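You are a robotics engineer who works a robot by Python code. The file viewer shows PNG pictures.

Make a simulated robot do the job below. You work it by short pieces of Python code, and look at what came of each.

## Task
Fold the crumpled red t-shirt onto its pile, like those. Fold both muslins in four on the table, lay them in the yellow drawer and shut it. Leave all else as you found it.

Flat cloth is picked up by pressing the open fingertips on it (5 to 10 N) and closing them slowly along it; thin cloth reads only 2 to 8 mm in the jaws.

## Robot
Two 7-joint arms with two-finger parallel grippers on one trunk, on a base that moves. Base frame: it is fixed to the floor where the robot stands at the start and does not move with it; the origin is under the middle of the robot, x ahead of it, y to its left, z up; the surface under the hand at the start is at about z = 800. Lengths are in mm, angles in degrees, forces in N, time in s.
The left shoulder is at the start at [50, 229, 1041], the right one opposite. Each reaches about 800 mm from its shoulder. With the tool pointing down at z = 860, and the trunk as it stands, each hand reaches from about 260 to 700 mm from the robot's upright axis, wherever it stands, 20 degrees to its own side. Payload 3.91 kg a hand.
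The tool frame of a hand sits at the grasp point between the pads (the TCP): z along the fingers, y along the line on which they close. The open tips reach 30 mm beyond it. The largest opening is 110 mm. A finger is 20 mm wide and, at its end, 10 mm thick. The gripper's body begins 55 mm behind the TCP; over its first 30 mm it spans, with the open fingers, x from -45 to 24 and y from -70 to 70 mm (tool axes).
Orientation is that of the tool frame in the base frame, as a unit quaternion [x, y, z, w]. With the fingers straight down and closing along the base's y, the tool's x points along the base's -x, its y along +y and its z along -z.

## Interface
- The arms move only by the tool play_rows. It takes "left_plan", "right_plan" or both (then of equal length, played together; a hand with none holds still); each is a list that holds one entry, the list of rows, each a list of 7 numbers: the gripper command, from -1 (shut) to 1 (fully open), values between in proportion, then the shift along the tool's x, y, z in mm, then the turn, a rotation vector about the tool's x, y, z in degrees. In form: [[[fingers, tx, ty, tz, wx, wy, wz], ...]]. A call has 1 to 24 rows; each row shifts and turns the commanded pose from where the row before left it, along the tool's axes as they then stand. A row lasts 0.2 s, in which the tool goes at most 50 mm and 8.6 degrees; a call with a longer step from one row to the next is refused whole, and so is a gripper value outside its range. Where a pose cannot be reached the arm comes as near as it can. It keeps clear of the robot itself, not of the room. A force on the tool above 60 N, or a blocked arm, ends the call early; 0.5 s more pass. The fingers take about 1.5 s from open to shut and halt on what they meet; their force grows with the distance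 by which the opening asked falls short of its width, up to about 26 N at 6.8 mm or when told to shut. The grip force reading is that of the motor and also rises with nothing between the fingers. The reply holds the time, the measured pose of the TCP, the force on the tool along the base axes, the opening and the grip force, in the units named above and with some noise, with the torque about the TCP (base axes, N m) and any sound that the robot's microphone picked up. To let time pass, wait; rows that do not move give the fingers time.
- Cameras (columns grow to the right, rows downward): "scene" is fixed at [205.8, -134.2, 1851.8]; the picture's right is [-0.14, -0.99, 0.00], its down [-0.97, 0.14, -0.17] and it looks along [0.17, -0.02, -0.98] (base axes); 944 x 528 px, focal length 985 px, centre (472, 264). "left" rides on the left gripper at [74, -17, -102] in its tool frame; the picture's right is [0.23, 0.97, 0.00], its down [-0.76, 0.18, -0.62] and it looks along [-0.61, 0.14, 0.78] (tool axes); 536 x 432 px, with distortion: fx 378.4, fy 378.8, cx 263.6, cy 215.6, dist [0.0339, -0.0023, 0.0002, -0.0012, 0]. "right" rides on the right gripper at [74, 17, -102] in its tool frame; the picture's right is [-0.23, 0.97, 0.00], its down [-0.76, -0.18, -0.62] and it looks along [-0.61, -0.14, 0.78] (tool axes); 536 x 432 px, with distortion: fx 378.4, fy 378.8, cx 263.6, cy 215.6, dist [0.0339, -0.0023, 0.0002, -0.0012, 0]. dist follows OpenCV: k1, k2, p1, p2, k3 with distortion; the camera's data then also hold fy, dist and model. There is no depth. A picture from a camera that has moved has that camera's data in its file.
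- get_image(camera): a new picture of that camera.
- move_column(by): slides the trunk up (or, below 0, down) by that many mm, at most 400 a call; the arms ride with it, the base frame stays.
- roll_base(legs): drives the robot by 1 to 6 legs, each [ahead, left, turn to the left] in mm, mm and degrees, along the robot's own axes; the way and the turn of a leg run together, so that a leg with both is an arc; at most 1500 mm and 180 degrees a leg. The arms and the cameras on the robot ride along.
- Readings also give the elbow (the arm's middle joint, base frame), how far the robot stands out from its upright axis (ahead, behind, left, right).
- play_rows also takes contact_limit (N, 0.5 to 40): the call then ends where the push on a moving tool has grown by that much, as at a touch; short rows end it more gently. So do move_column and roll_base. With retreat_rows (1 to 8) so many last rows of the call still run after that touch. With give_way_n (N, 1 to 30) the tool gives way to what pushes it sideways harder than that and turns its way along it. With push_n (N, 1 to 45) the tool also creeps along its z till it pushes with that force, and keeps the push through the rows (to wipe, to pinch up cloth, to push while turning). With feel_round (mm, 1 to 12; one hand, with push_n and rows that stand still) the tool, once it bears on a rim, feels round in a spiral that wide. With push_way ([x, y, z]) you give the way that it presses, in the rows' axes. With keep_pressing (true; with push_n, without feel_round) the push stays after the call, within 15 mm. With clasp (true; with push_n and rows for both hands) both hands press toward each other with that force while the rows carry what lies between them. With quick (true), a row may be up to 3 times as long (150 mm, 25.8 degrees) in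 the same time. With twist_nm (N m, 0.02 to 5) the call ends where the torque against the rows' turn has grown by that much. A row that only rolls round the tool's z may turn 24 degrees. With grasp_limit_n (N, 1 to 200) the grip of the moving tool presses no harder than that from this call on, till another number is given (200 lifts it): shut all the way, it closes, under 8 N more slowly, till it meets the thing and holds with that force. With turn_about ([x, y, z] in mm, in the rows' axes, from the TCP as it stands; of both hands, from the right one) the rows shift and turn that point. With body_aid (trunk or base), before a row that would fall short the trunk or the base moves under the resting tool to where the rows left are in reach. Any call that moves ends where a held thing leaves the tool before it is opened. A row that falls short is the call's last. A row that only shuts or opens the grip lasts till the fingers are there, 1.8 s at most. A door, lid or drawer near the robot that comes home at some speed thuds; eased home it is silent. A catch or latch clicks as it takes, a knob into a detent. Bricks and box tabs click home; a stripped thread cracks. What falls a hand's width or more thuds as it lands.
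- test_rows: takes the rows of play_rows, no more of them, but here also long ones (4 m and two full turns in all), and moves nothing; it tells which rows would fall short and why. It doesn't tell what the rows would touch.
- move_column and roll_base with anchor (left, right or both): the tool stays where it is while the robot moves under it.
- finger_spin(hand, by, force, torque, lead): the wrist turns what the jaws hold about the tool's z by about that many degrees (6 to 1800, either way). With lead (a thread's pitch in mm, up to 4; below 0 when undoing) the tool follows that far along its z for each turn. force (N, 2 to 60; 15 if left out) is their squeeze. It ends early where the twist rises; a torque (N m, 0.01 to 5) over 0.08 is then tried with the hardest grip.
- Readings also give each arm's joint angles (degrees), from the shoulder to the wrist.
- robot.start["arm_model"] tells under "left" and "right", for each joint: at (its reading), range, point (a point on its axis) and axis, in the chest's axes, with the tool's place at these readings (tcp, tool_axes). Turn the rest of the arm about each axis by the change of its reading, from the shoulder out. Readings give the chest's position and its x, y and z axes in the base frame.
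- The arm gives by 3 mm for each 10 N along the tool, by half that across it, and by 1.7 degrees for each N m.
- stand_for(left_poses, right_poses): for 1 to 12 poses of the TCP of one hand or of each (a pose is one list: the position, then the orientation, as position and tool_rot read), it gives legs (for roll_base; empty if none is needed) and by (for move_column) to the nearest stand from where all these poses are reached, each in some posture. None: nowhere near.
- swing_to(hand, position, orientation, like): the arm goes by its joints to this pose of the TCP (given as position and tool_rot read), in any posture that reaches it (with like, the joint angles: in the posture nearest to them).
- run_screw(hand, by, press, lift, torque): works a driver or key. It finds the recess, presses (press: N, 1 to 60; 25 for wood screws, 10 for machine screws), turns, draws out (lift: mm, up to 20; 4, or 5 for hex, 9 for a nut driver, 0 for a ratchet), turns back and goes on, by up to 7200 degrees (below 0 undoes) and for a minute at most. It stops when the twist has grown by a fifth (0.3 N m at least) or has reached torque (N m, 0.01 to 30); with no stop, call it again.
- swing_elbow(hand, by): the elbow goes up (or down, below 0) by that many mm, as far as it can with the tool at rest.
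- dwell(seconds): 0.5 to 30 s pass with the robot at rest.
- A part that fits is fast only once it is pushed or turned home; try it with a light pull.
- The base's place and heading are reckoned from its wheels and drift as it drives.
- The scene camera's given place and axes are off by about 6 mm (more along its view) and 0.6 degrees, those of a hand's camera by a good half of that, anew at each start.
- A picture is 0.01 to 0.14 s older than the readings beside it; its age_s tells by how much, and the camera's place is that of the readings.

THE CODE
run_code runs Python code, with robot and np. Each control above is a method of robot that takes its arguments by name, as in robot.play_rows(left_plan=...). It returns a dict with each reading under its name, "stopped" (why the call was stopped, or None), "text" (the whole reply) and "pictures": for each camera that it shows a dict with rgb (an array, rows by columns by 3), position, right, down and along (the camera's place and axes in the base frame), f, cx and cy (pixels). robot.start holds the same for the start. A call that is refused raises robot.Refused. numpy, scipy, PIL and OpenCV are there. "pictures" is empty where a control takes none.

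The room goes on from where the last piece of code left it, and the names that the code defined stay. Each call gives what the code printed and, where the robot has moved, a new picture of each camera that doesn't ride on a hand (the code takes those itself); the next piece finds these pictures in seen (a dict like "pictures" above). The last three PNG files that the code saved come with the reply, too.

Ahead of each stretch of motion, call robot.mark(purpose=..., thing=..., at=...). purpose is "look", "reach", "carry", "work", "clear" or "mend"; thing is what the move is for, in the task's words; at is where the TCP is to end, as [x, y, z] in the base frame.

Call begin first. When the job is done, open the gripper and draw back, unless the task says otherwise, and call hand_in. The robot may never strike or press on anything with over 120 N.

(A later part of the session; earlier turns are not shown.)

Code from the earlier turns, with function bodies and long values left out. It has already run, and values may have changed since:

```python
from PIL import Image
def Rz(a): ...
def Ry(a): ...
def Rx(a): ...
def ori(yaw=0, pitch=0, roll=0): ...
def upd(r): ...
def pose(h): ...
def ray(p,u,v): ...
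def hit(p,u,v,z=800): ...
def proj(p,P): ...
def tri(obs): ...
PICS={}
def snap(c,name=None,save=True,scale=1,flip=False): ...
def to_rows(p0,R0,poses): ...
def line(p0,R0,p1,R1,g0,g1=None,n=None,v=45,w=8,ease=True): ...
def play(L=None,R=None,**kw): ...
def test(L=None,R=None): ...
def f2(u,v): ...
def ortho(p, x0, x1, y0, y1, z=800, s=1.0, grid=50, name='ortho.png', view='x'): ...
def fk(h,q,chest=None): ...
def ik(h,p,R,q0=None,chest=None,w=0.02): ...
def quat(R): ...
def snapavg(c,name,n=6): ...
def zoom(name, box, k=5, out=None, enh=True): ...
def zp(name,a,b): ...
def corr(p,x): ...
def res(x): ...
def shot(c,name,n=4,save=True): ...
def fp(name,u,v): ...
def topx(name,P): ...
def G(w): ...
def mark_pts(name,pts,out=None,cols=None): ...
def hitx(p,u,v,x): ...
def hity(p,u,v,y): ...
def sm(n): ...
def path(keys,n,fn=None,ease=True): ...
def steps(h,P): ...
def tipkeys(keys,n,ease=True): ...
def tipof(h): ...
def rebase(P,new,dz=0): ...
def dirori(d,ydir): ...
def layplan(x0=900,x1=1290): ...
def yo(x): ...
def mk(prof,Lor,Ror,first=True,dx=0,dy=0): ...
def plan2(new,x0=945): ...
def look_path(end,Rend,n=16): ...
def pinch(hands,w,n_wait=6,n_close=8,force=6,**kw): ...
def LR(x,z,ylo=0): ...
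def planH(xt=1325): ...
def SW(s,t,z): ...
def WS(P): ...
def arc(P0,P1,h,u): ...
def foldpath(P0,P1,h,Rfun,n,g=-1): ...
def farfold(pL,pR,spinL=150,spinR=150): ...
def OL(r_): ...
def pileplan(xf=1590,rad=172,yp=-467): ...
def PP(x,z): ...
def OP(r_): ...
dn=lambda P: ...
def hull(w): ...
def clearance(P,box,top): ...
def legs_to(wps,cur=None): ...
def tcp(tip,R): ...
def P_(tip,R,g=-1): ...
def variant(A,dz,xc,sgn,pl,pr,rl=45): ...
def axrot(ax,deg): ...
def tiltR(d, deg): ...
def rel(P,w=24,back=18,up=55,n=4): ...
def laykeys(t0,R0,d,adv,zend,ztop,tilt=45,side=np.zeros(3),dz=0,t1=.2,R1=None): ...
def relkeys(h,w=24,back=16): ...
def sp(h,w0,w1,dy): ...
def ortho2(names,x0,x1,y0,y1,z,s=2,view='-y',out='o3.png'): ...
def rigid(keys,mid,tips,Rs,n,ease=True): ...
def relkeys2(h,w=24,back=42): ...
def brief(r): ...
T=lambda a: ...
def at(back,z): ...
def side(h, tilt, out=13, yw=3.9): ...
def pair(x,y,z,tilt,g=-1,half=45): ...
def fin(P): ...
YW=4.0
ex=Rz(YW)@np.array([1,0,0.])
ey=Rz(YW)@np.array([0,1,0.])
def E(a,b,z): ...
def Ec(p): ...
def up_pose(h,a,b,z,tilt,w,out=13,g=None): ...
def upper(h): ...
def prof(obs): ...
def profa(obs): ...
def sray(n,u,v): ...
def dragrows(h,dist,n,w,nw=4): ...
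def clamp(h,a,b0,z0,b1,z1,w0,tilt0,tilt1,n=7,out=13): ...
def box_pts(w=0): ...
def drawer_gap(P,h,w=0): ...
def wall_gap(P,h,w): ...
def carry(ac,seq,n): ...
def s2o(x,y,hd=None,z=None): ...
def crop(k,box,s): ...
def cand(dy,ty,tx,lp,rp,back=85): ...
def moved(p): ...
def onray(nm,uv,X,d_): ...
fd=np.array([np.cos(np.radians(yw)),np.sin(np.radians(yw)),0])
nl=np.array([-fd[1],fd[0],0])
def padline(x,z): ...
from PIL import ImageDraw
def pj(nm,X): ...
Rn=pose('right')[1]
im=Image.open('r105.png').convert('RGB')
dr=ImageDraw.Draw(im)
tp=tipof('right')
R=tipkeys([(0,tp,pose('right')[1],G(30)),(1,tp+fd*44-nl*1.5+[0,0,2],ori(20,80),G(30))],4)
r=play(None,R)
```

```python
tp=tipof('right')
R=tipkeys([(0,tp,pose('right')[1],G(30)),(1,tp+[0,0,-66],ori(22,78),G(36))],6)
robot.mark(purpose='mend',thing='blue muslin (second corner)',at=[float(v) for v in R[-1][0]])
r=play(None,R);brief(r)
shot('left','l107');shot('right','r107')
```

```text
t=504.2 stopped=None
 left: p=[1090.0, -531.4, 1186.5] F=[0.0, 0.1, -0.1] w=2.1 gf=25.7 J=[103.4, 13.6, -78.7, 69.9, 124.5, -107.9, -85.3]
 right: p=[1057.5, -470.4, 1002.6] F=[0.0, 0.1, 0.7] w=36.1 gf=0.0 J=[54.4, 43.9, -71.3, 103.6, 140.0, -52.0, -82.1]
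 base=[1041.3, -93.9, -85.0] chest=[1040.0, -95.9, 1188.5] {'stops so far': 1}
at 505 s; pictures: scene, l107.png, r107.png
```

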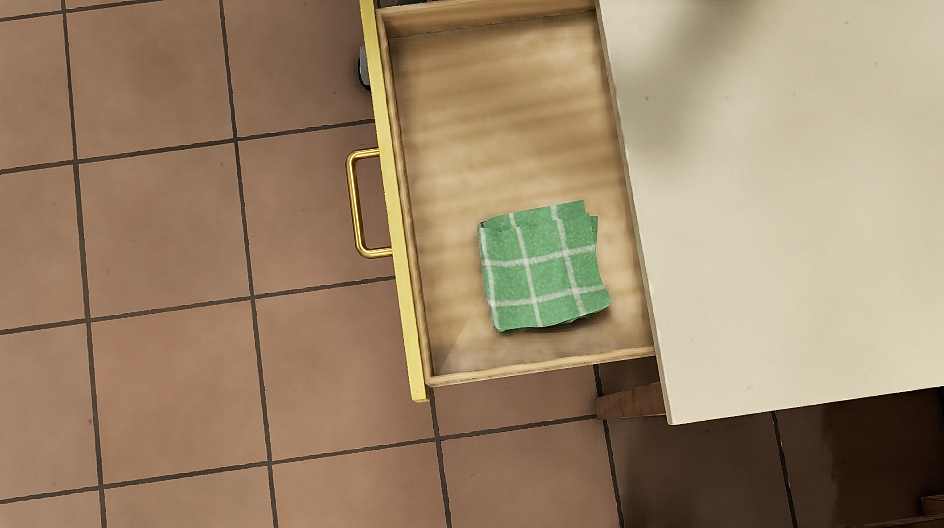

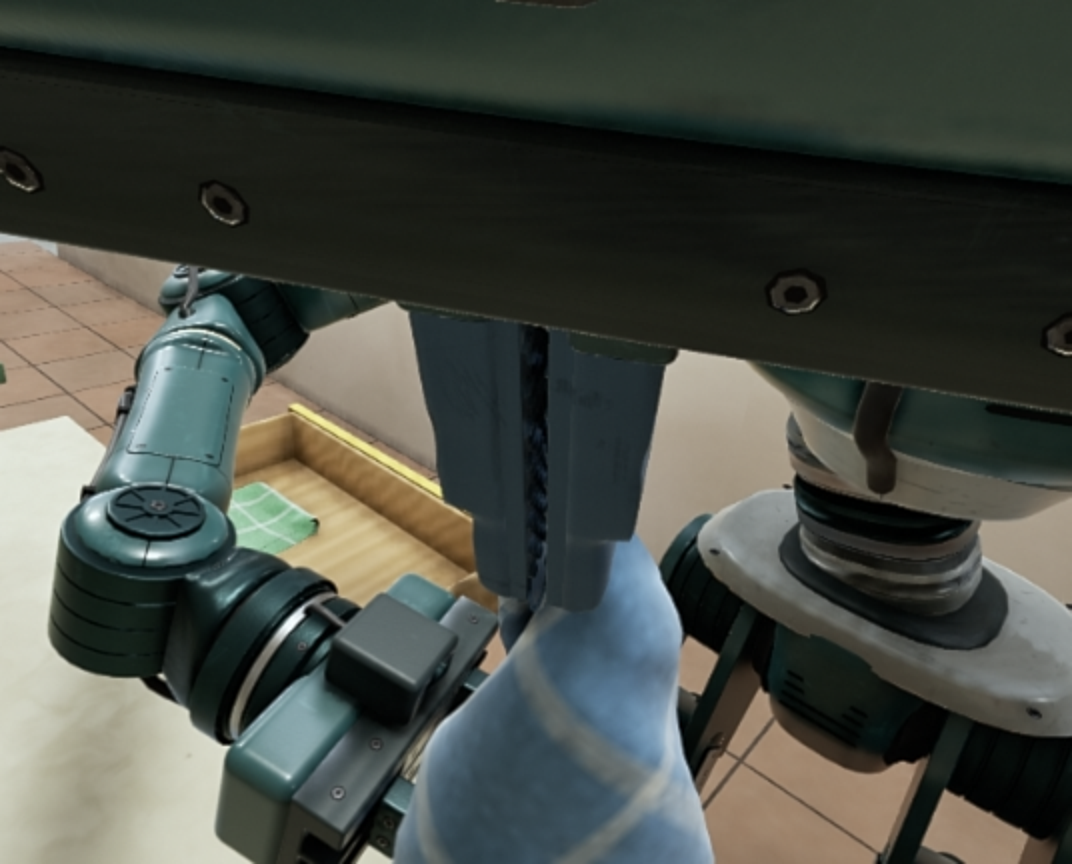

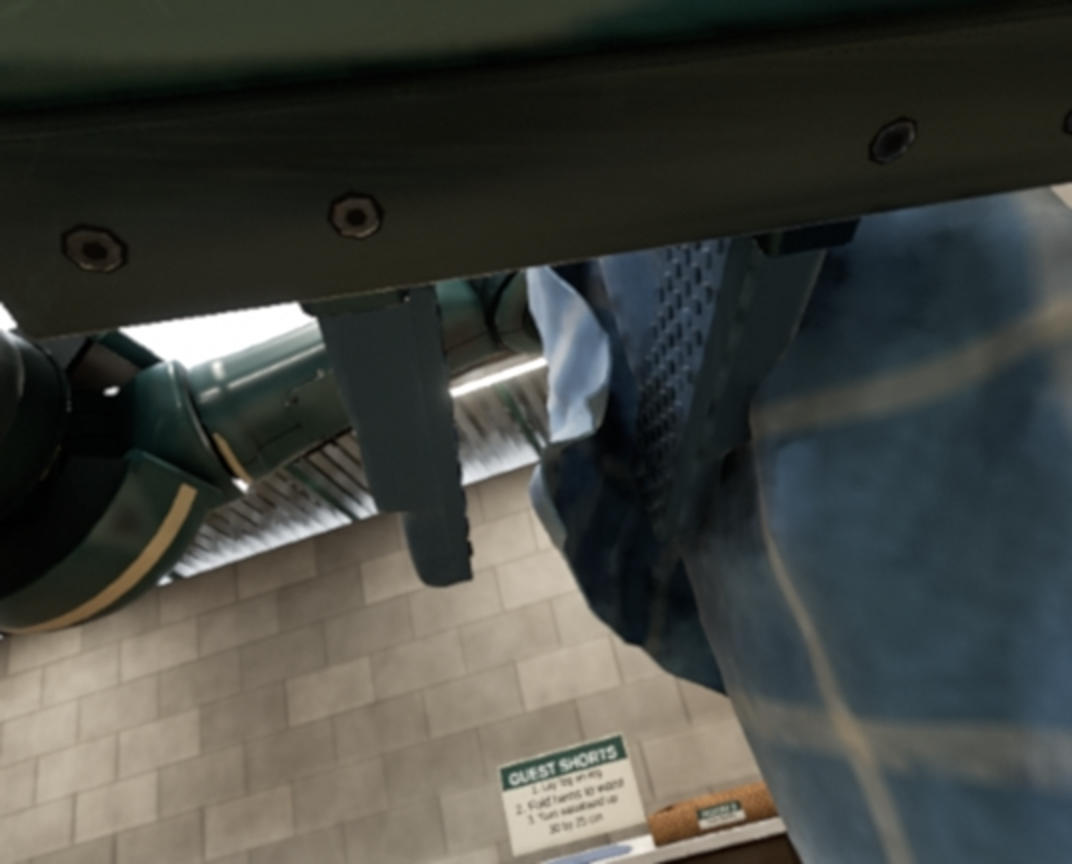

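```python
tp=tipof('right');Rn=pose('right')[1]
im=Image.open('r107.png').convert('RGB').point(lambda v:int(255*(v/255)**0.55));dr=ImageDraw.Draw(im)
for yy,c in ((-8,'red'),(0,'yellow')):
    pts_=[pj('r107',tp+Rn@[x_,yy,z_]) for x_,z_ in((10,-60),(10,0),(-10,0),(-10,-60))];dr.line(pts_,fill=c,width=1)
im.crop((400,220,800,720)).resize((1000,1250),Image.BICUBIC).save('z.png')
for uv in [(603,425),(608,350),(560,270),(545,448),(530,490),(640,645)]:
    o,d=ray(*fp('r107',*uv));ol=Rn.T@(o-tp);dl_=Rn.T@d
    print(uv,[np.round(ol+dl_*(yy-ol[1])/dl_[1]) for yy in(0,-4,-8,-12,-16)])
```

```text
(603, 425) [array([ 26.,   0., -63.]), array([ 16.,  -4., -48.]), array([  5.,  -8., -34.]), array([ -6., -12., -20.]), array([-17., -16.,  -6.])]
(608, 350) [array([ 26.,   0., -74.]), array([ 15.,  -4., -62.]), array([  4.,  -8., -51.]), array([ -7., -12., -39.]), array([-18., -16., -27.])]
(560, 270) [array([  5.,   0., -68.]), array([-10.,  -4., -55.]), array([-26.,  -8., -42.]), array([-41., -12., -29.]), array([-56., -16., -16.])]
(545, 448) [array([ -3.,   0., -20.]), array([-20.,  -4.,   3.]), array([-37.,  -8.,  26.]), array([-54., -12.,  49.]), array([-71., -16.,  72.])]
(530, 490) [array([-18.,   0.,  15.]), array([-38.,  -4.,  46.]), array([-58.,  -8.,  76.]), array([-78., -12., 107.]), array([-98., -16., 137.])]
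(640, 645) [array([ 46.,   0., -45.]), array([ 40.,  -4., -27.]), array([33., -8., -9.]), array([ 26., -12.,   8.]), array([ 19., -16.,  26.])]
at 505 s; pictures: z.png
```

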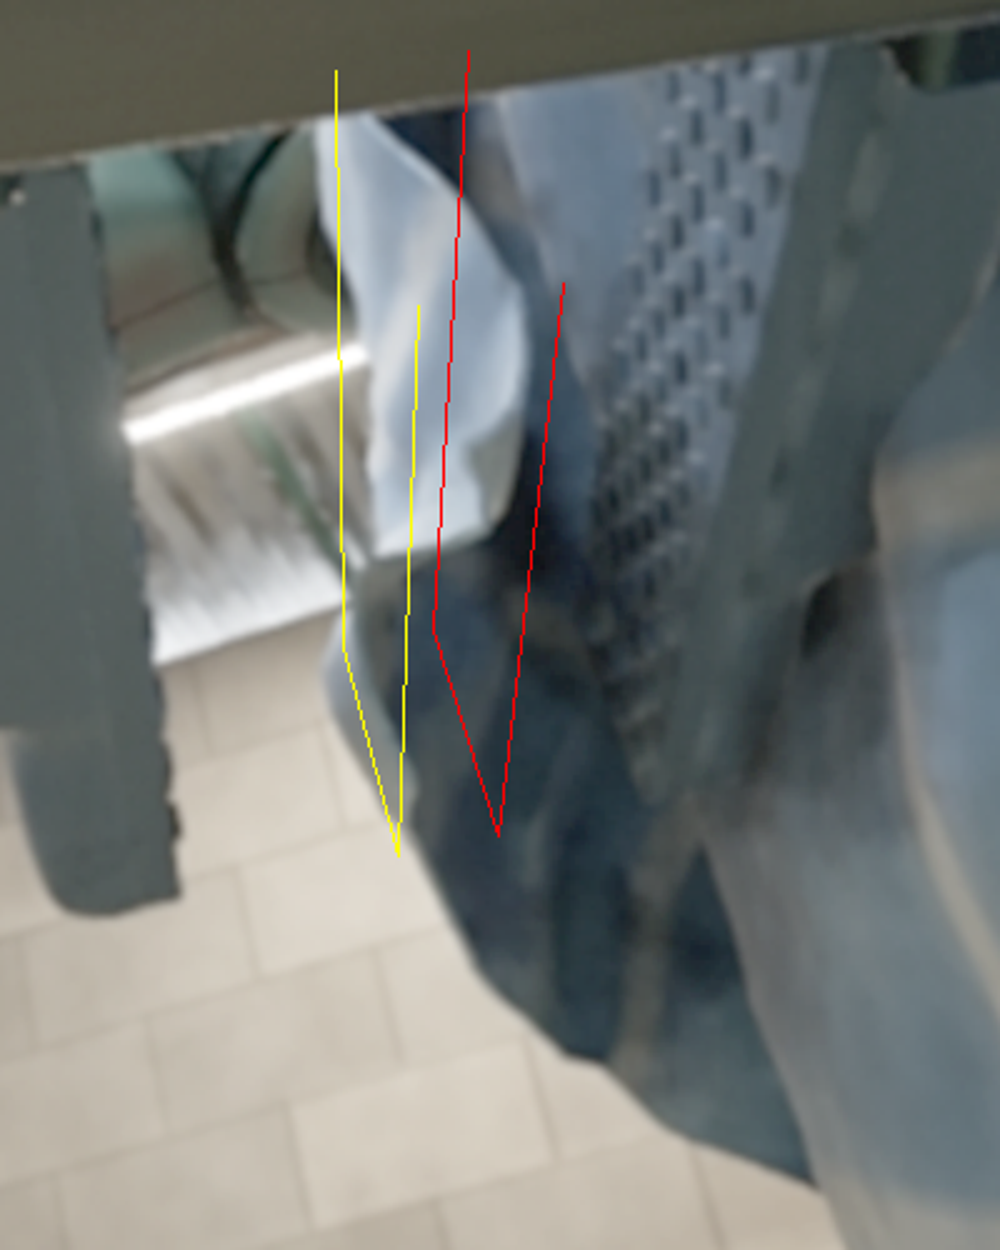

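```python
tp=tipof('right');Rn=pose('right')[1]
t2=tp+Rn@[3,-3,-15]
R=tipkeys([(0,tp,Rn,G(36)),(1,t2,Rn,G(18))],3)
R+=[P_(t2,Rn,G(9)),P_(t2,Rn,-1),P_(t2,Rn,-1)]
robot.mark(purpose='mend',thing='blue muslin (second corner)',at=[float(v) for v in R[-1][0]])
r=play(None,R);brief(r)
shot('right','r108')
```

```text
t=511.1 stopped=None
 left: p=[1090.0, -531.5, 1186.6] F=[0.0, 0.0, -0.1] w=2.1 gf=25.6 J=[103.5, 13.6, -78.7, 69.9, 124.5, -107.9, -85.3]
 right: p=[1044.0, -479.8, 1002.8] F=[0.1, 0.0, 0.1] w=1.9 gf=12.5 J=[54.0, 45.0, -70.0, 102.1, 141.0, -54.6, -83.3]
 base=[1041.3, -93.9, -85.0] chest=[1040.1, -95.9, 1188.5] {'left_mean force': [-0.02, 0.01, -0.12], 'right_mean force': [-0.04, -0.03, 0.1], 'stops so far': 1}
at 511 s; pictures: scene, r108.png
```

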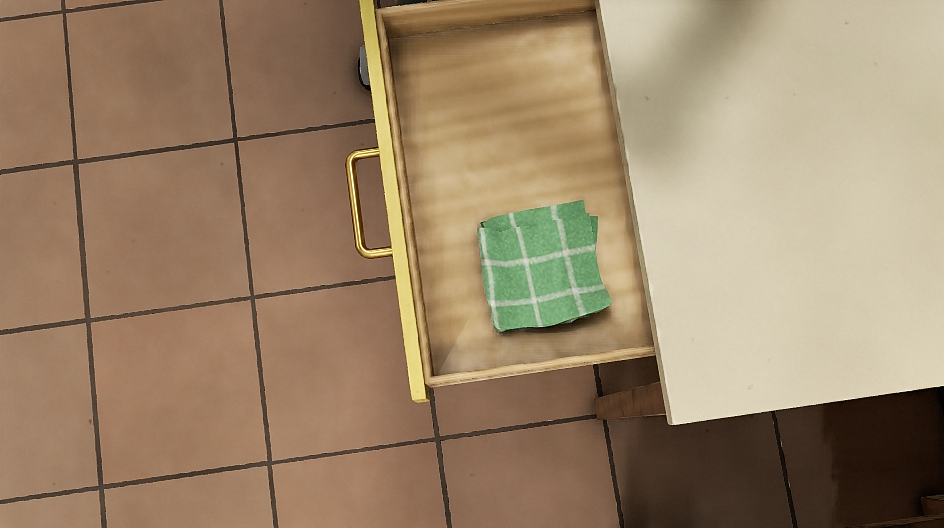

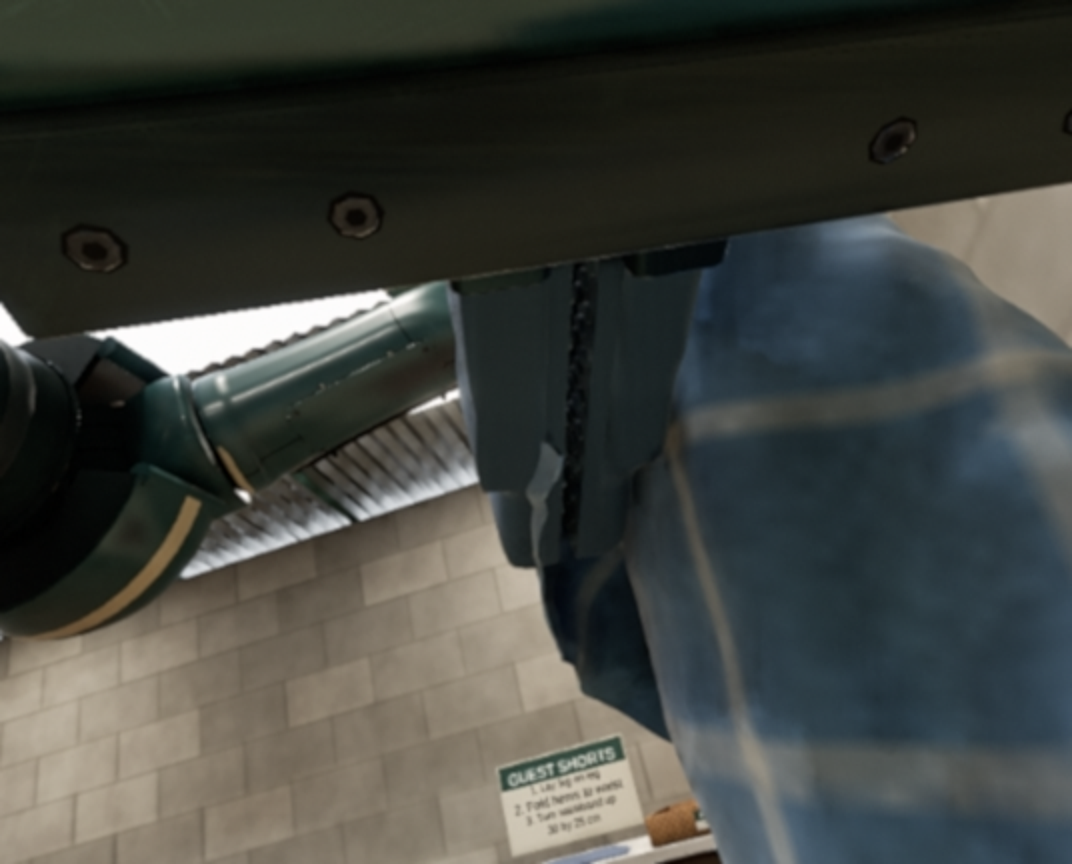

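```python
for uv in [(705,430),(800,465),(1072,560)]: print(np.round(hit(*fp('r103',*uv),z=799)))
tl=tipof('left');tr=tipof('right');RL0=pose('left')[1];RR0=pose('right')[1]
mid=np.array([1010,-690,0.])
Le=mid+ex*82+[0,0,1125];Re=mid-ex*82+[0,0,1100]
KL=[(0,tl,RL0,-1),(0.33,np.array([1095,-565,1150.]),ori(170,15),-1),(0.66,np.array([1098,-625,1135.]),ori(217,15),-1),(1,Le,ori(262,22),-1)]
KR=[(0,tr,RR0,-1),(0.33,np.array([1005,-520,1020.]),ori(14,58),-1),(0.66,np.array([950,-610,1070.]),side('right',10,32,YW),-1),(1,Re,side('right',20,12,YW),-1)]
L=tipkeys(KL,26);R=tipkeys(KR,26)
print(steps('left',L),steps('right',R))
ds=[np.linalg.norm((l[0]+30*l[1][:,2])-(r_[0]+r_[1]@[-10,0,-5])) for l,r_ in zip(L,R)]
print(np.round(ds))
print(test(L[1::2],R[1::2]))
```

```text
[1828. -913.  799.]
[1548. -934.  799.]
[1191. -967.  799.]
(np.float64(7.4), np.float64(6.0)) (np.float64(15.0), np.float64(3.8))
[157. 157. 157. 157. 157. 157. 157. 158. 158. 158. 158. 159. 159. 160. 161. 162. 163. 164. 164. 165. 166. 166. 165. 164. 163. 162.]
every row is in reach
at 511 s; pictures: scene
```

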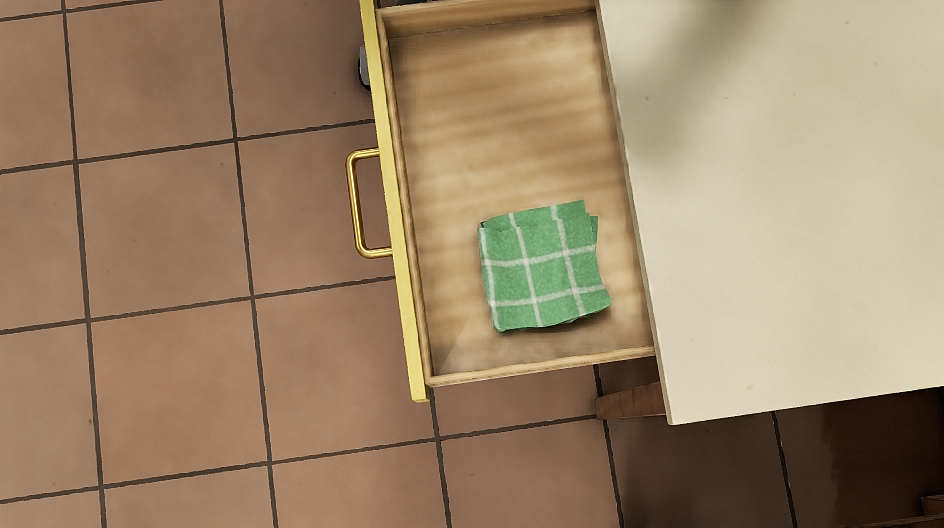

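```python
L=tipkeys(KL,22);R=tipkeys(KR,22)
print(steps('left',L),steps('right',R))
robot.mark(purpose='mend',thing='blue muslin (spread by two corners)',at=[float(v) for v in R[-1][0]])
r=play(L,R);brief(r)
shot('left','l109');shot('right','r109')
```

```text
(np.float64(8.8), np.float64(7.2)) (np.float64(18.0), np.float64(4.5))
t=516.1 stopped=None
 left: p=[1093.2, -672.7, 1153.4] F=[-0.3, 0.1, -0.1] w=2.1 gf=25.6 J=[115.0, 9.8, -102.9, 69.6, 100.1, -75.2, 46.0]
 right: p=[922.2, -686.0, 1128.2] F=[0.2, 0.3, 0.1] w=1.9 gf=13.2 J=[100.9, 38.5, -85.5, 84.4, 91.1, -80.0, -44.3]
 base=[1041.2, -93.9, -85.0] chest=[1040.3, -96.0, 1187.9] {'stops so far': 1}
at 516 s; pictures: scene, l109.png, r109.png
```

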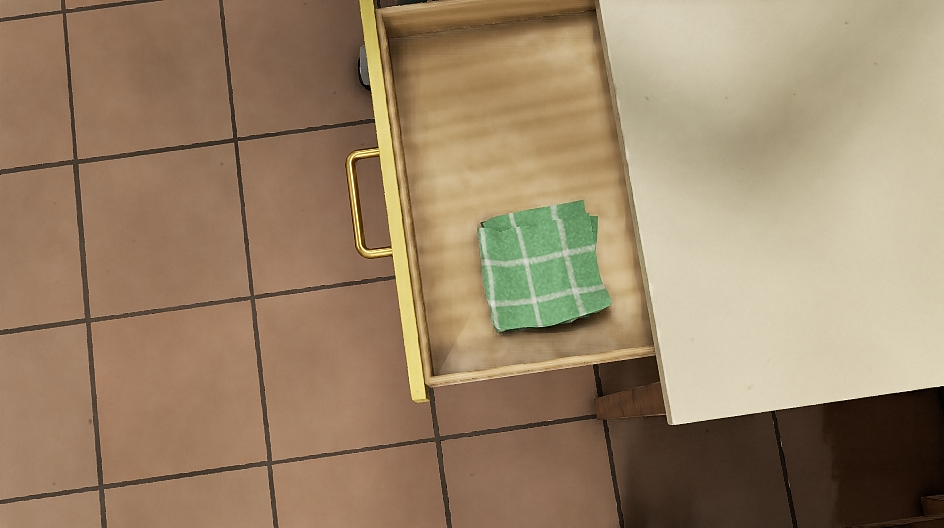

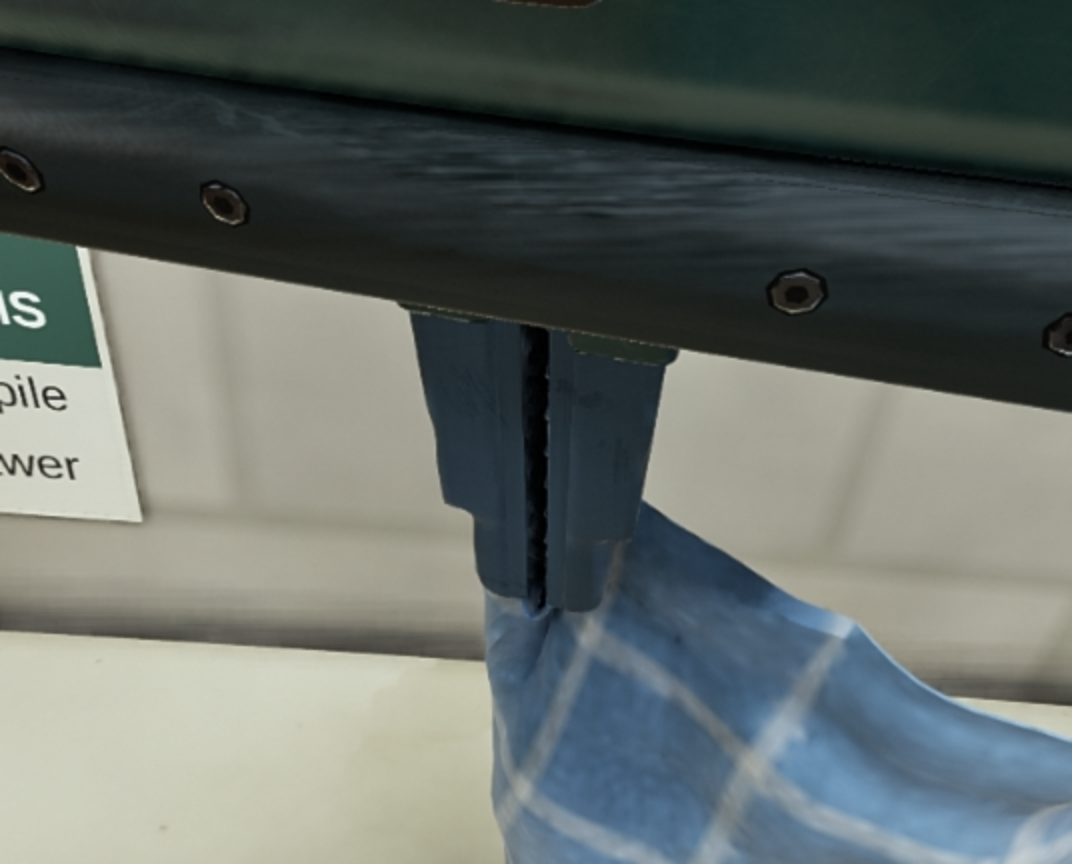

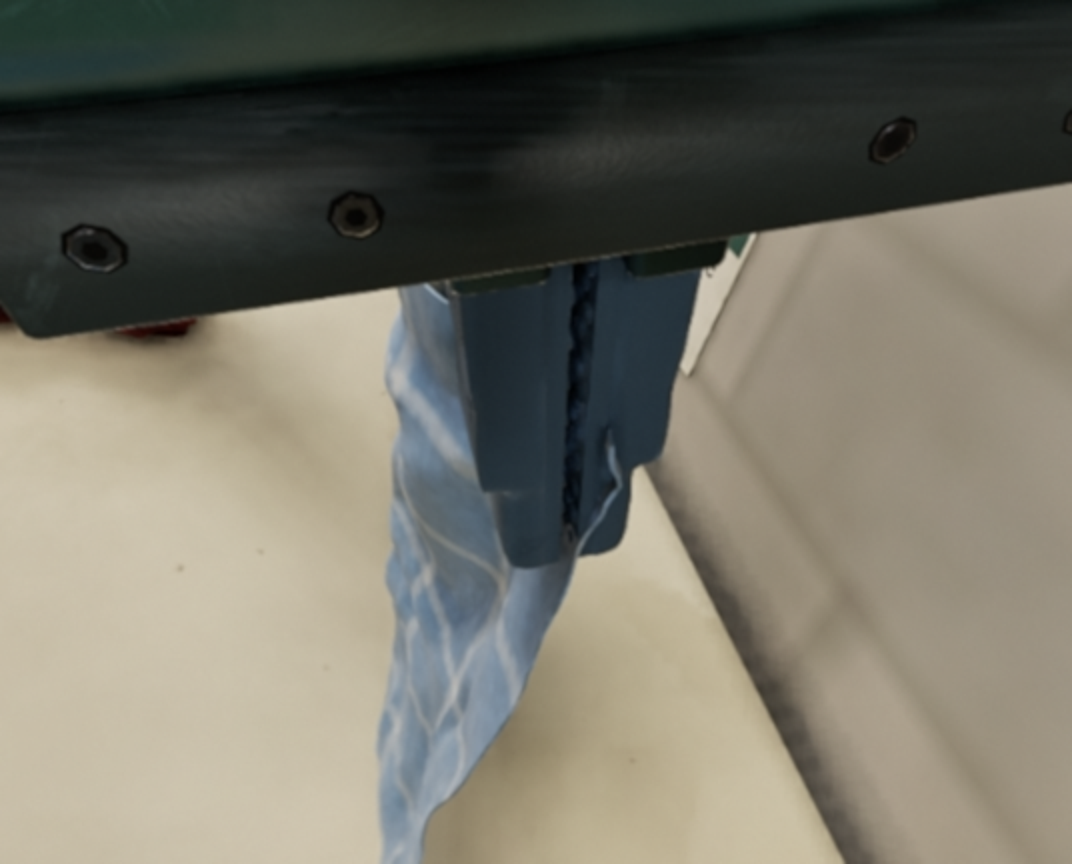

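```python
tl=tipof('left');tr=tipof('right');print(tl,tr)
for off in (-15,0,15):
    print('off',off)
    prev=None
    for uv in [(640,500),(850,625),(940,695),(1070,740),(592,635),(745,758),(520,790),(1020,855),(490,680),(505,860)]:
        o,d=ray(*fp('l109',*uv));t_=((tl+ey*off-o)@ey)/(d@ey);X=o+d*t_
        print(uv,np.round([(X-tl)@ex,X[2]-tl[2]]),end='; ')
    print()
```

```text
[1091.47  -683.928 1125.634] [ 928.955 -695.469 1100.547]
off -15
(640, 500) [-19.   5.]; (850, 625) [-73. -25.]; (940, 695) [-101.  -45.]; (1070, 740) [-139.  -57.]; (592, 635) [-14. -34.]; (745, 758) [-59. -73.]; (520, 790) [ -1. -92.]; (1020, 855) [-145. -105.]; (490, 680) [  9. -51.]; (505, 860) [   1. -124.]; 
off 0
(640, 500) [-16.  16.]; (850, 625) [-64. -11.]; (940, 695) [-89. -29.]; (1070, 740) [-122.  -40.]; (592, 635) [-11. -19.]; (745, 758) [-51. -54.]; (520, 790) [ -0. -71.]; (1020, 855) [-127.  -82.]; (490, 680) [  9. -34.]; (505, 860) [  2. -99.]; 
off 15
(640, 500) [-13.  26.]; (850, 625) [-54.   2.]; (940, 695) [-76. -13.]; (1070, 740) [-105.  -23.]; (592, 635) [-8. -5.]; (745, 758) [-44. -35.]; (520, 790) [  1. -50.]; (1020, 855) [-110.  -60.]; (490, 680) [  9. -18.]; (505, 860) [  3. -74.];
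at 516 s; pictures: none, as the robot has not moved
```

```python
tl=tipof('left');tr=tipof('right');RL0=pose('left')[1];RR0=pose('right')[1]
m0=(tl+tr)/2;m0[2]=0
def mk_(back,z): return m0+ey*back+[0,0,z]
seq=[(0.16,-38,1062,25,270,28),(0.42,45,975,35,276,30),(0.70,145,880,45,280,30),(0.88,205,835,50,280,30),(1,240,822,50,280,30)]
KL=[(0,tl,RL0,-1)]+[(t,mk_(b,z)+ex*91,ori(yl,pl_),-1) for t,b,z,ti,yl,pl_ in seq]
KR=[(0,tr,RR0,-1)]+[(t,mk_(b,z-2)-ex*90,side('right',ti,12,YW),-1) for t,b,z,ti,yl,pl_ in seq]
L=tipkeys(KL,22);R=tipkeys(KR,22)
print(steps('left',L),steps('right',R),test(L,R),ey)
```

```text
(np.float64(26.3), np.float64(3.1)) (np.float64(27.8), np.float64(1.9)) every row is in reach [-0.07   0.998  0.   ]
at 517 s; pictures: scene
```

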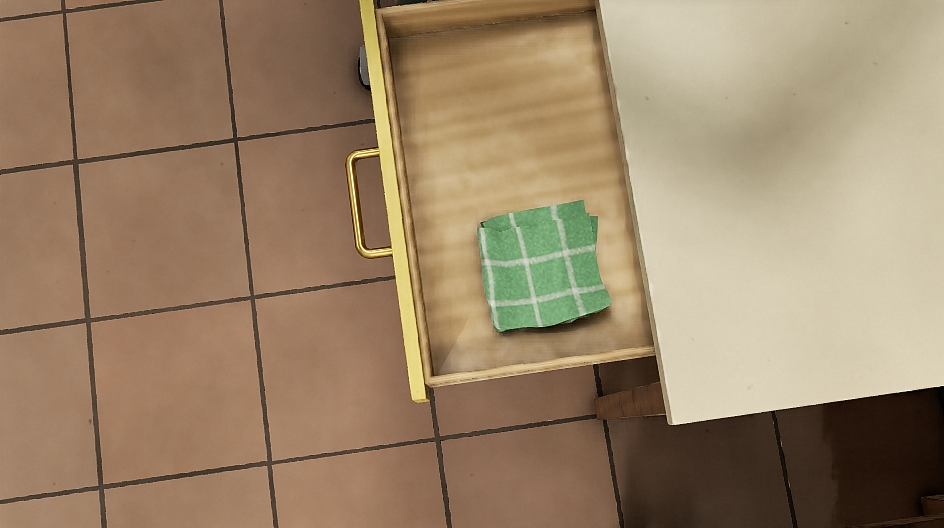

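```python
robot.mark(purpose='mend',thing='blue muslin (lay flat)',at=[float(v) for v in R[-1][0]])
r=play(L[:13],R[:13]);brief(r)
shot('left','l110');shot('right','r110')
```

```text
t=519.8 stopped=None
 left: p=[1091.1, -560.5, 938.6] F=[-0.2, -0.2, -0.1] w=2.1 gf=26.0 J=[106.0, 8.4, -122.7, 105.2, 65.7, -63.9, 110.3]
 right: p=[905.6, -568.9, 931.8] F=[0.5, 0.0, 0.3] w=1.9 gf=13.0 J=[75.6, 58.3, -98.7, 126.7, 30.1, -57.1, -6.3]
 base=[1041.2, -93.9, -85.0] chest=[1040.2, -95.9, 1187.5] {'stops so far': 1}
at 520 s; pictures: scene, l110.png, r110.png
```

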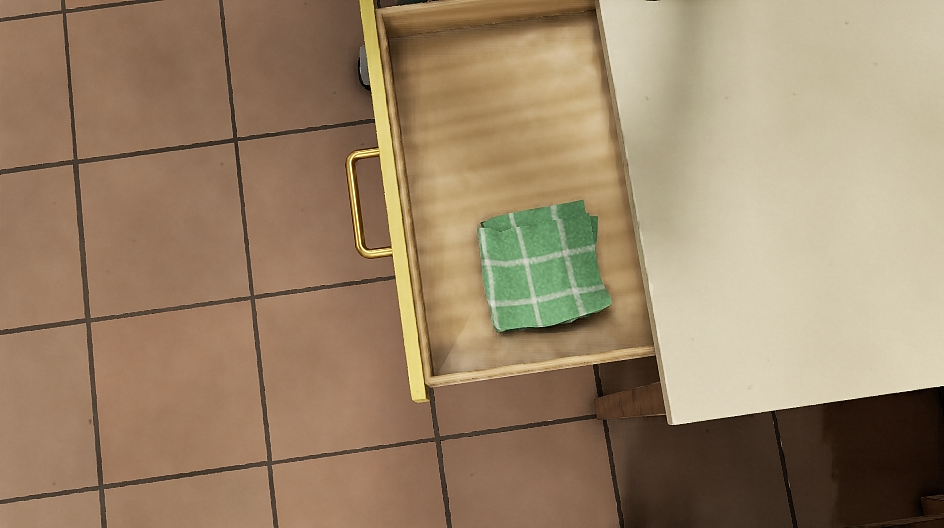

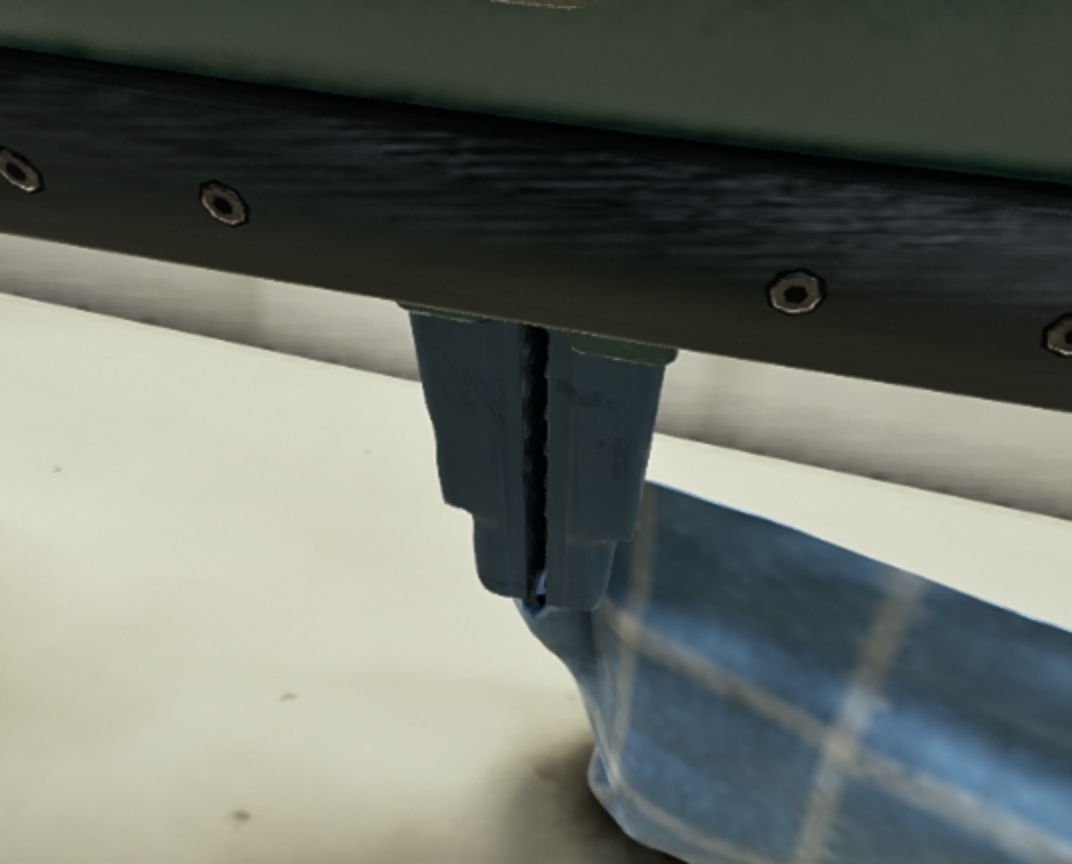

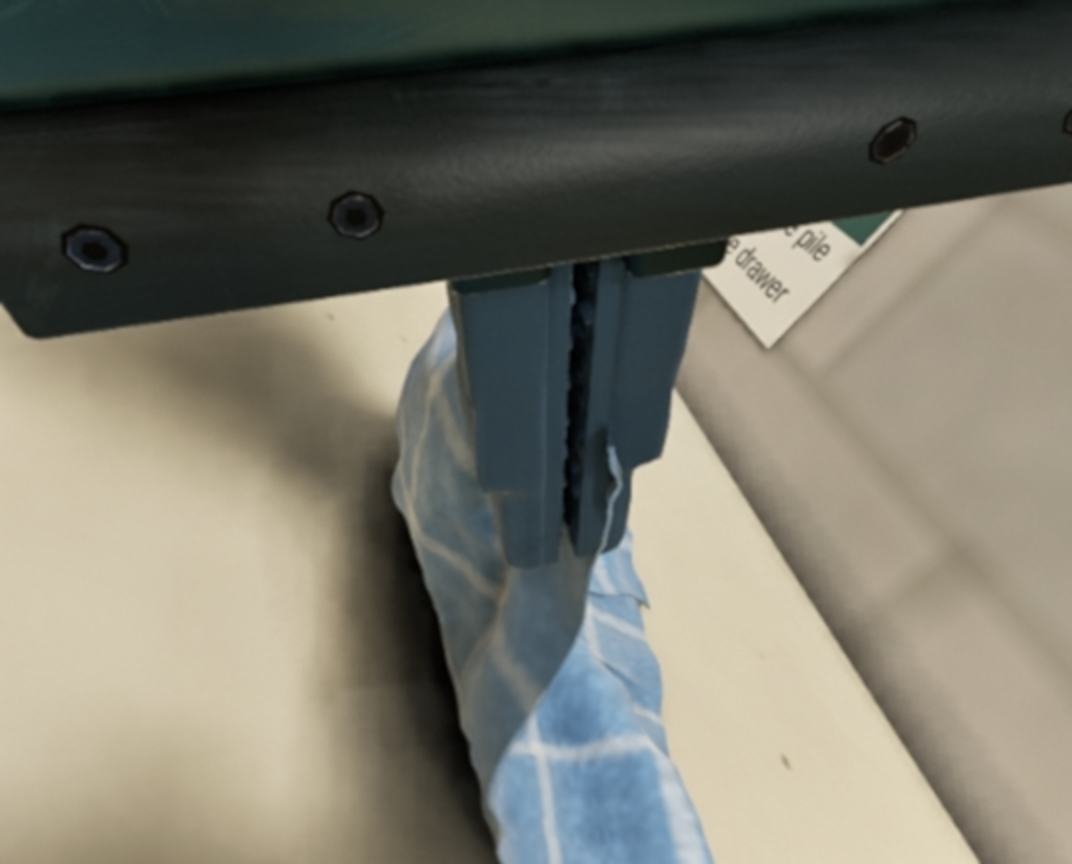

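```python
tle=KL[-1][1];Rle=KL[-1][2]
r=play(L[13:],R[13:]);brief(r)
shot('left','l111');shot('right','r111')
```

```text
t=522.8 stopped=None
 left: p=[1082.0, -429.4, 846.9] F=[-0.4, 0.0, 0.0] w=2.1 gf=25.9 J=[92.7, 0.1, -129.8, 119.0, 47.0, -75.8, 139.4]
 right: p=[896.4, -435.0, 839.0] F=[0.8, 0.1, 0.1] w=1.9 gf=12.3 J=[47.5, 60.3, -109.1, 135.8, -22.3, -67.1, 15.5]
 base=[1041.3, -93.9, -85.0] chest=[1040.3, -95.8, 1189.5] {'stops so far': 1}
at 523 s; pictures: scene, l111.png, r111.png
```

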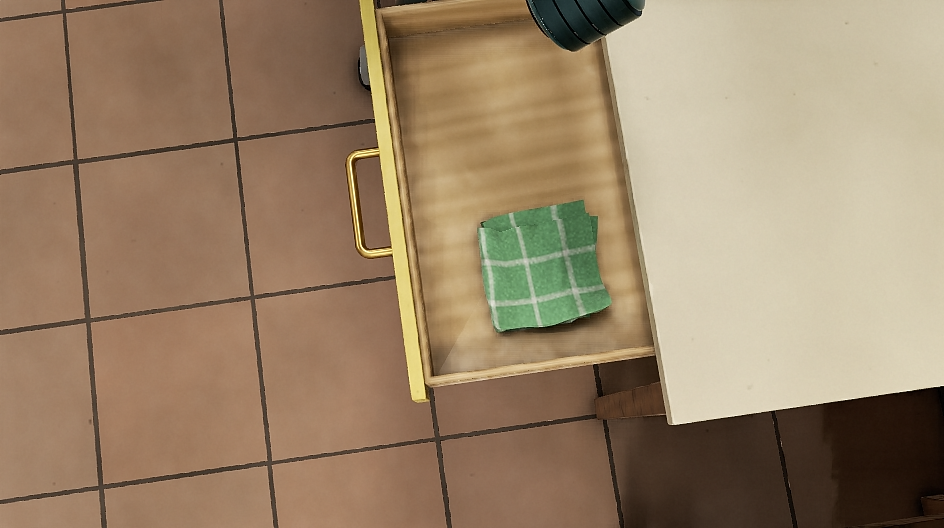

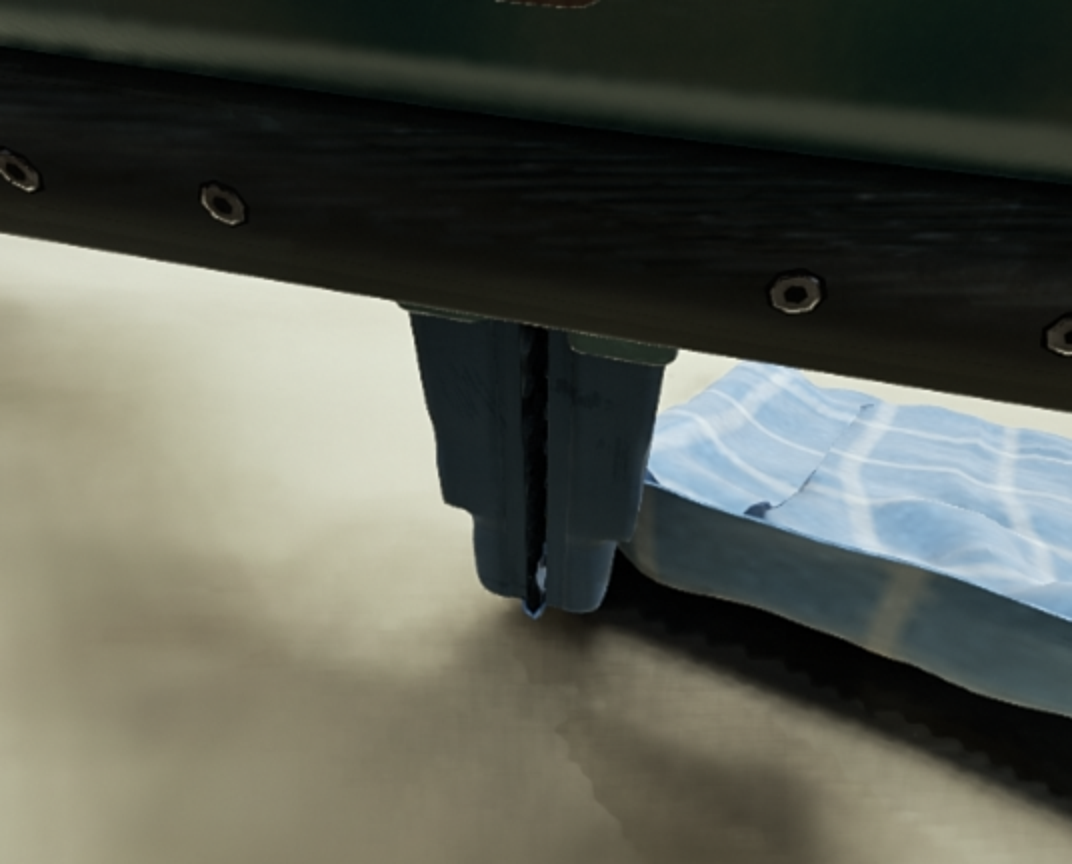

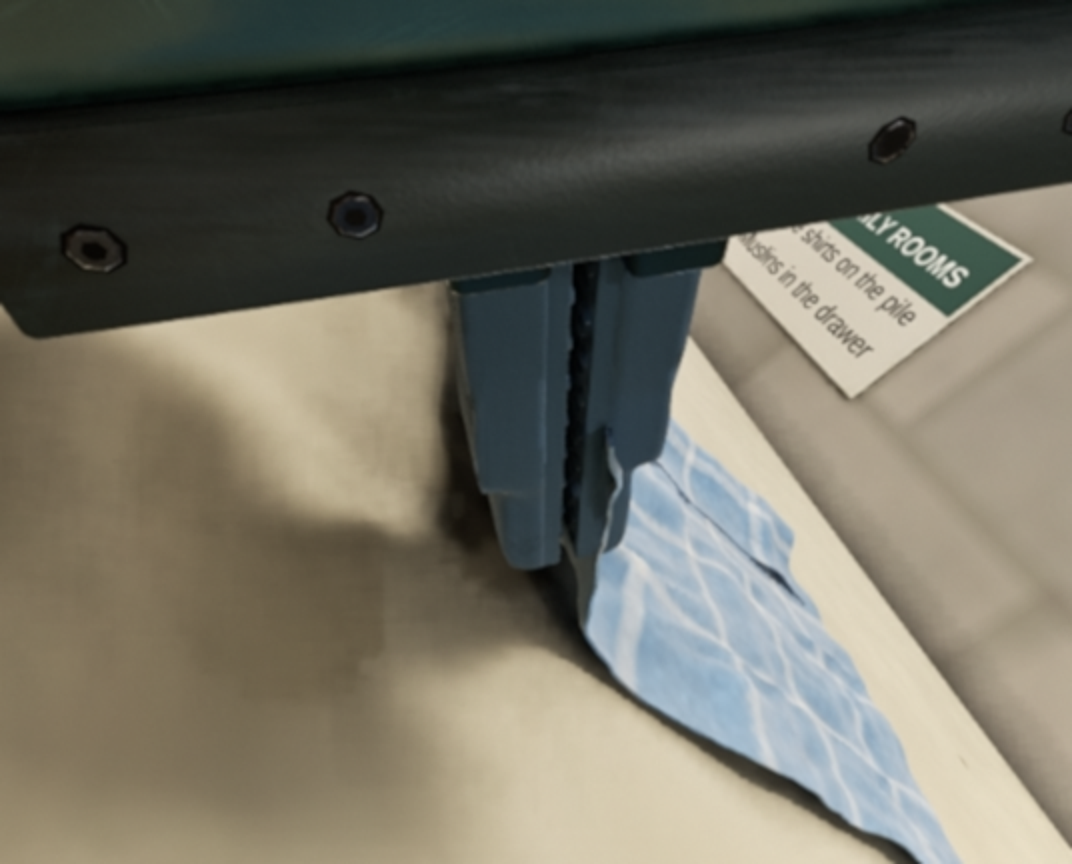

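```python
tl=tipof('left');RL0=pose('left')[1]
L=[P_(tl,RL0,G(24))]+tipkeys([(0,tl,RL0,G(24)),(0.35,tl+ey*14+[0,0,32],ori(278,24),G(44)),(1,tl-ex*25+ey*5+[0,0,115],ori(268,2),G(50))],7)
print(steps('left',L))
robot.mark(purpose='mend',thing='blue muslin (folded-over side strip)',at=[float(v) for v in L[-1][0]])
r=play(L,None);brief(r)
shot('left','l112');shot('right','r112')
```

```text
(np.float64(26.1), np.float64(6.9))
t=525.4 stopped=None
 left: p=[1059.7, -439.7, 966.3] F=[-0.3, 0.3, -0.1] w=50.4 gf=0.1 J=[104.9, 11.5, -110.2, 111.9, 95.7, -69.0, 90.5]
 right: p=[896.3, -435.2, 839.1] F=[0.5, 0.2, 0.1] w=1.9 gf=13.1 J=[47.6, 60.3, -109.1, 135.9, -22.1, -67.1, 15.5]
 base=[1041.3, -93.9, -85.0] chest=[1040.4, -95.8, 1189.1] {'stops so far': 1}
at 525 s; pictures: scene, l112.png, r112.png
```

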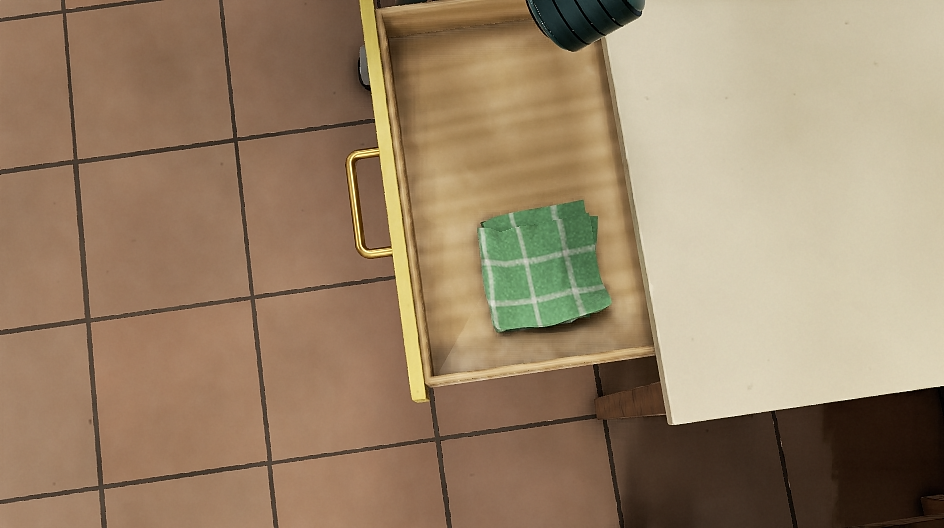

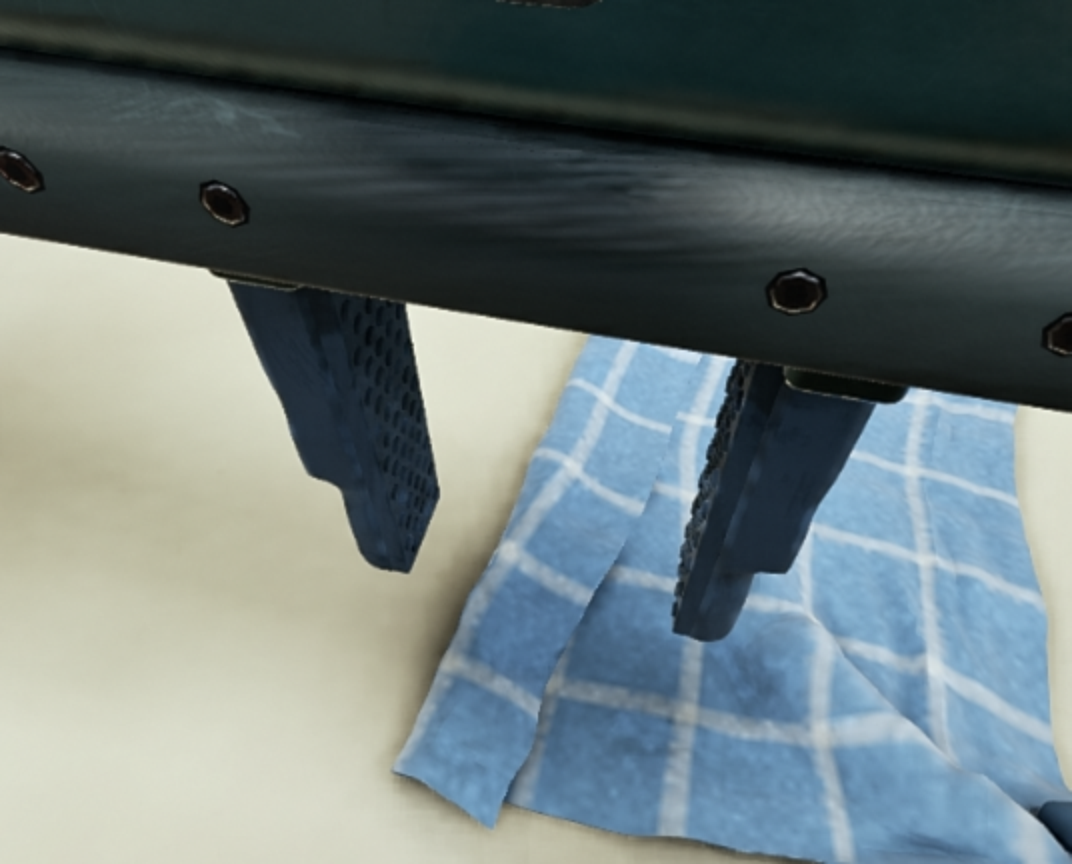

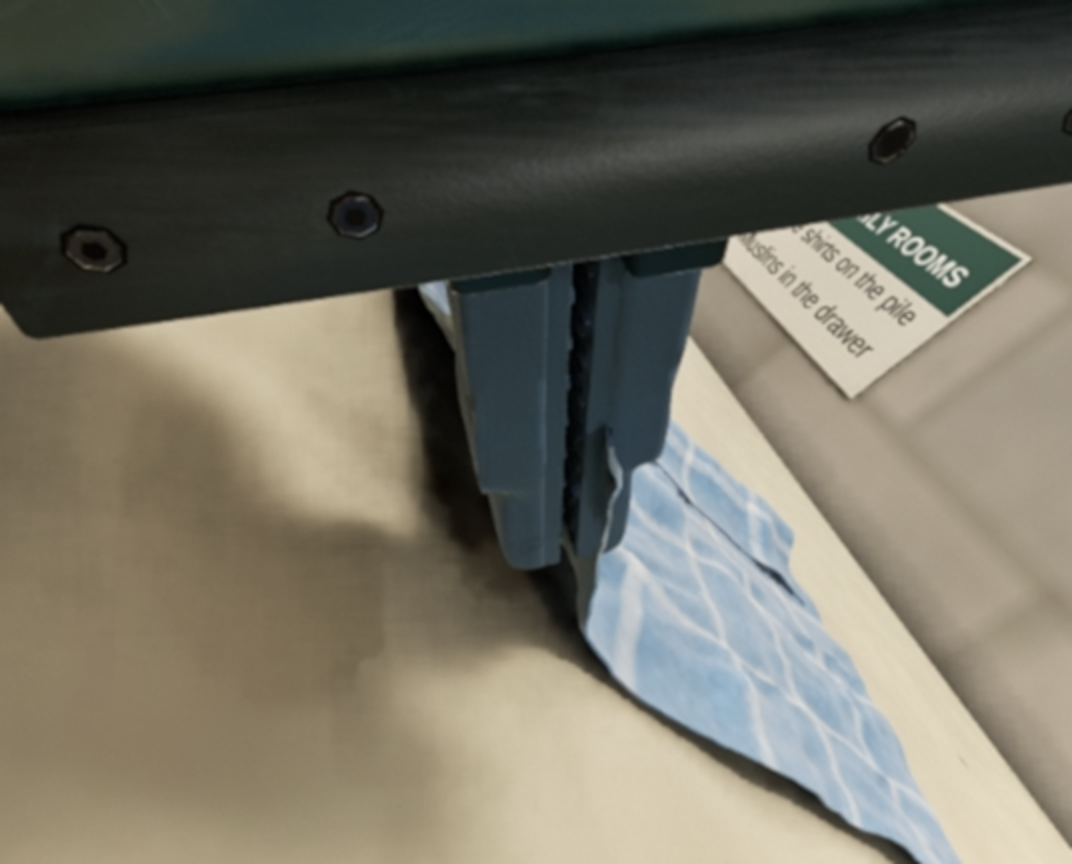

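```python
ortho2(['l112'],820,1180,-780,-400,803,s=3)
for nm,uv in dict(A=(493,827),foldnear=(393,770),s3near=(670,835),s2near=(520,805),s4near=(845,860),s3far=(722,357),s3mid=(690,500),s3b=(688,715)).items():
    print(nm,np.round(hit(*fp('l112',*uv),z=804)))
for nm,uv in dict(D=(868,405),s3far=(885,403),foldfar=(760,362),s4far=(1012,428)).items():
    print(nm,np.round(hit(*fp('l111',*uv),z=803)))
print(np.round(hit(*fp('r112',812,605),z=803)),np.round(hit(*fp('r112',790,530),z=808)))
```

```text
A [1071. -422.  804.]
foldnear [1108. -432.  804.]
s3near [1017. -431.  804.]
s2near [1065. -430.  804.]
s4near [ 964. -436.  804.]
s3far [1012. -652.  804.]
s3mid [1020. -561.  804.]
s3b [1014. -470.  804.]
D [1017. -672.  803.]
s3far [1010. -681.  803.]
foldfar [1068. -709.  803.]
s4far [ 959. -684.  803.]
[1014. -692.  803.] [1080. -720.  808.]
at 525 s; pictures: o3.png
```

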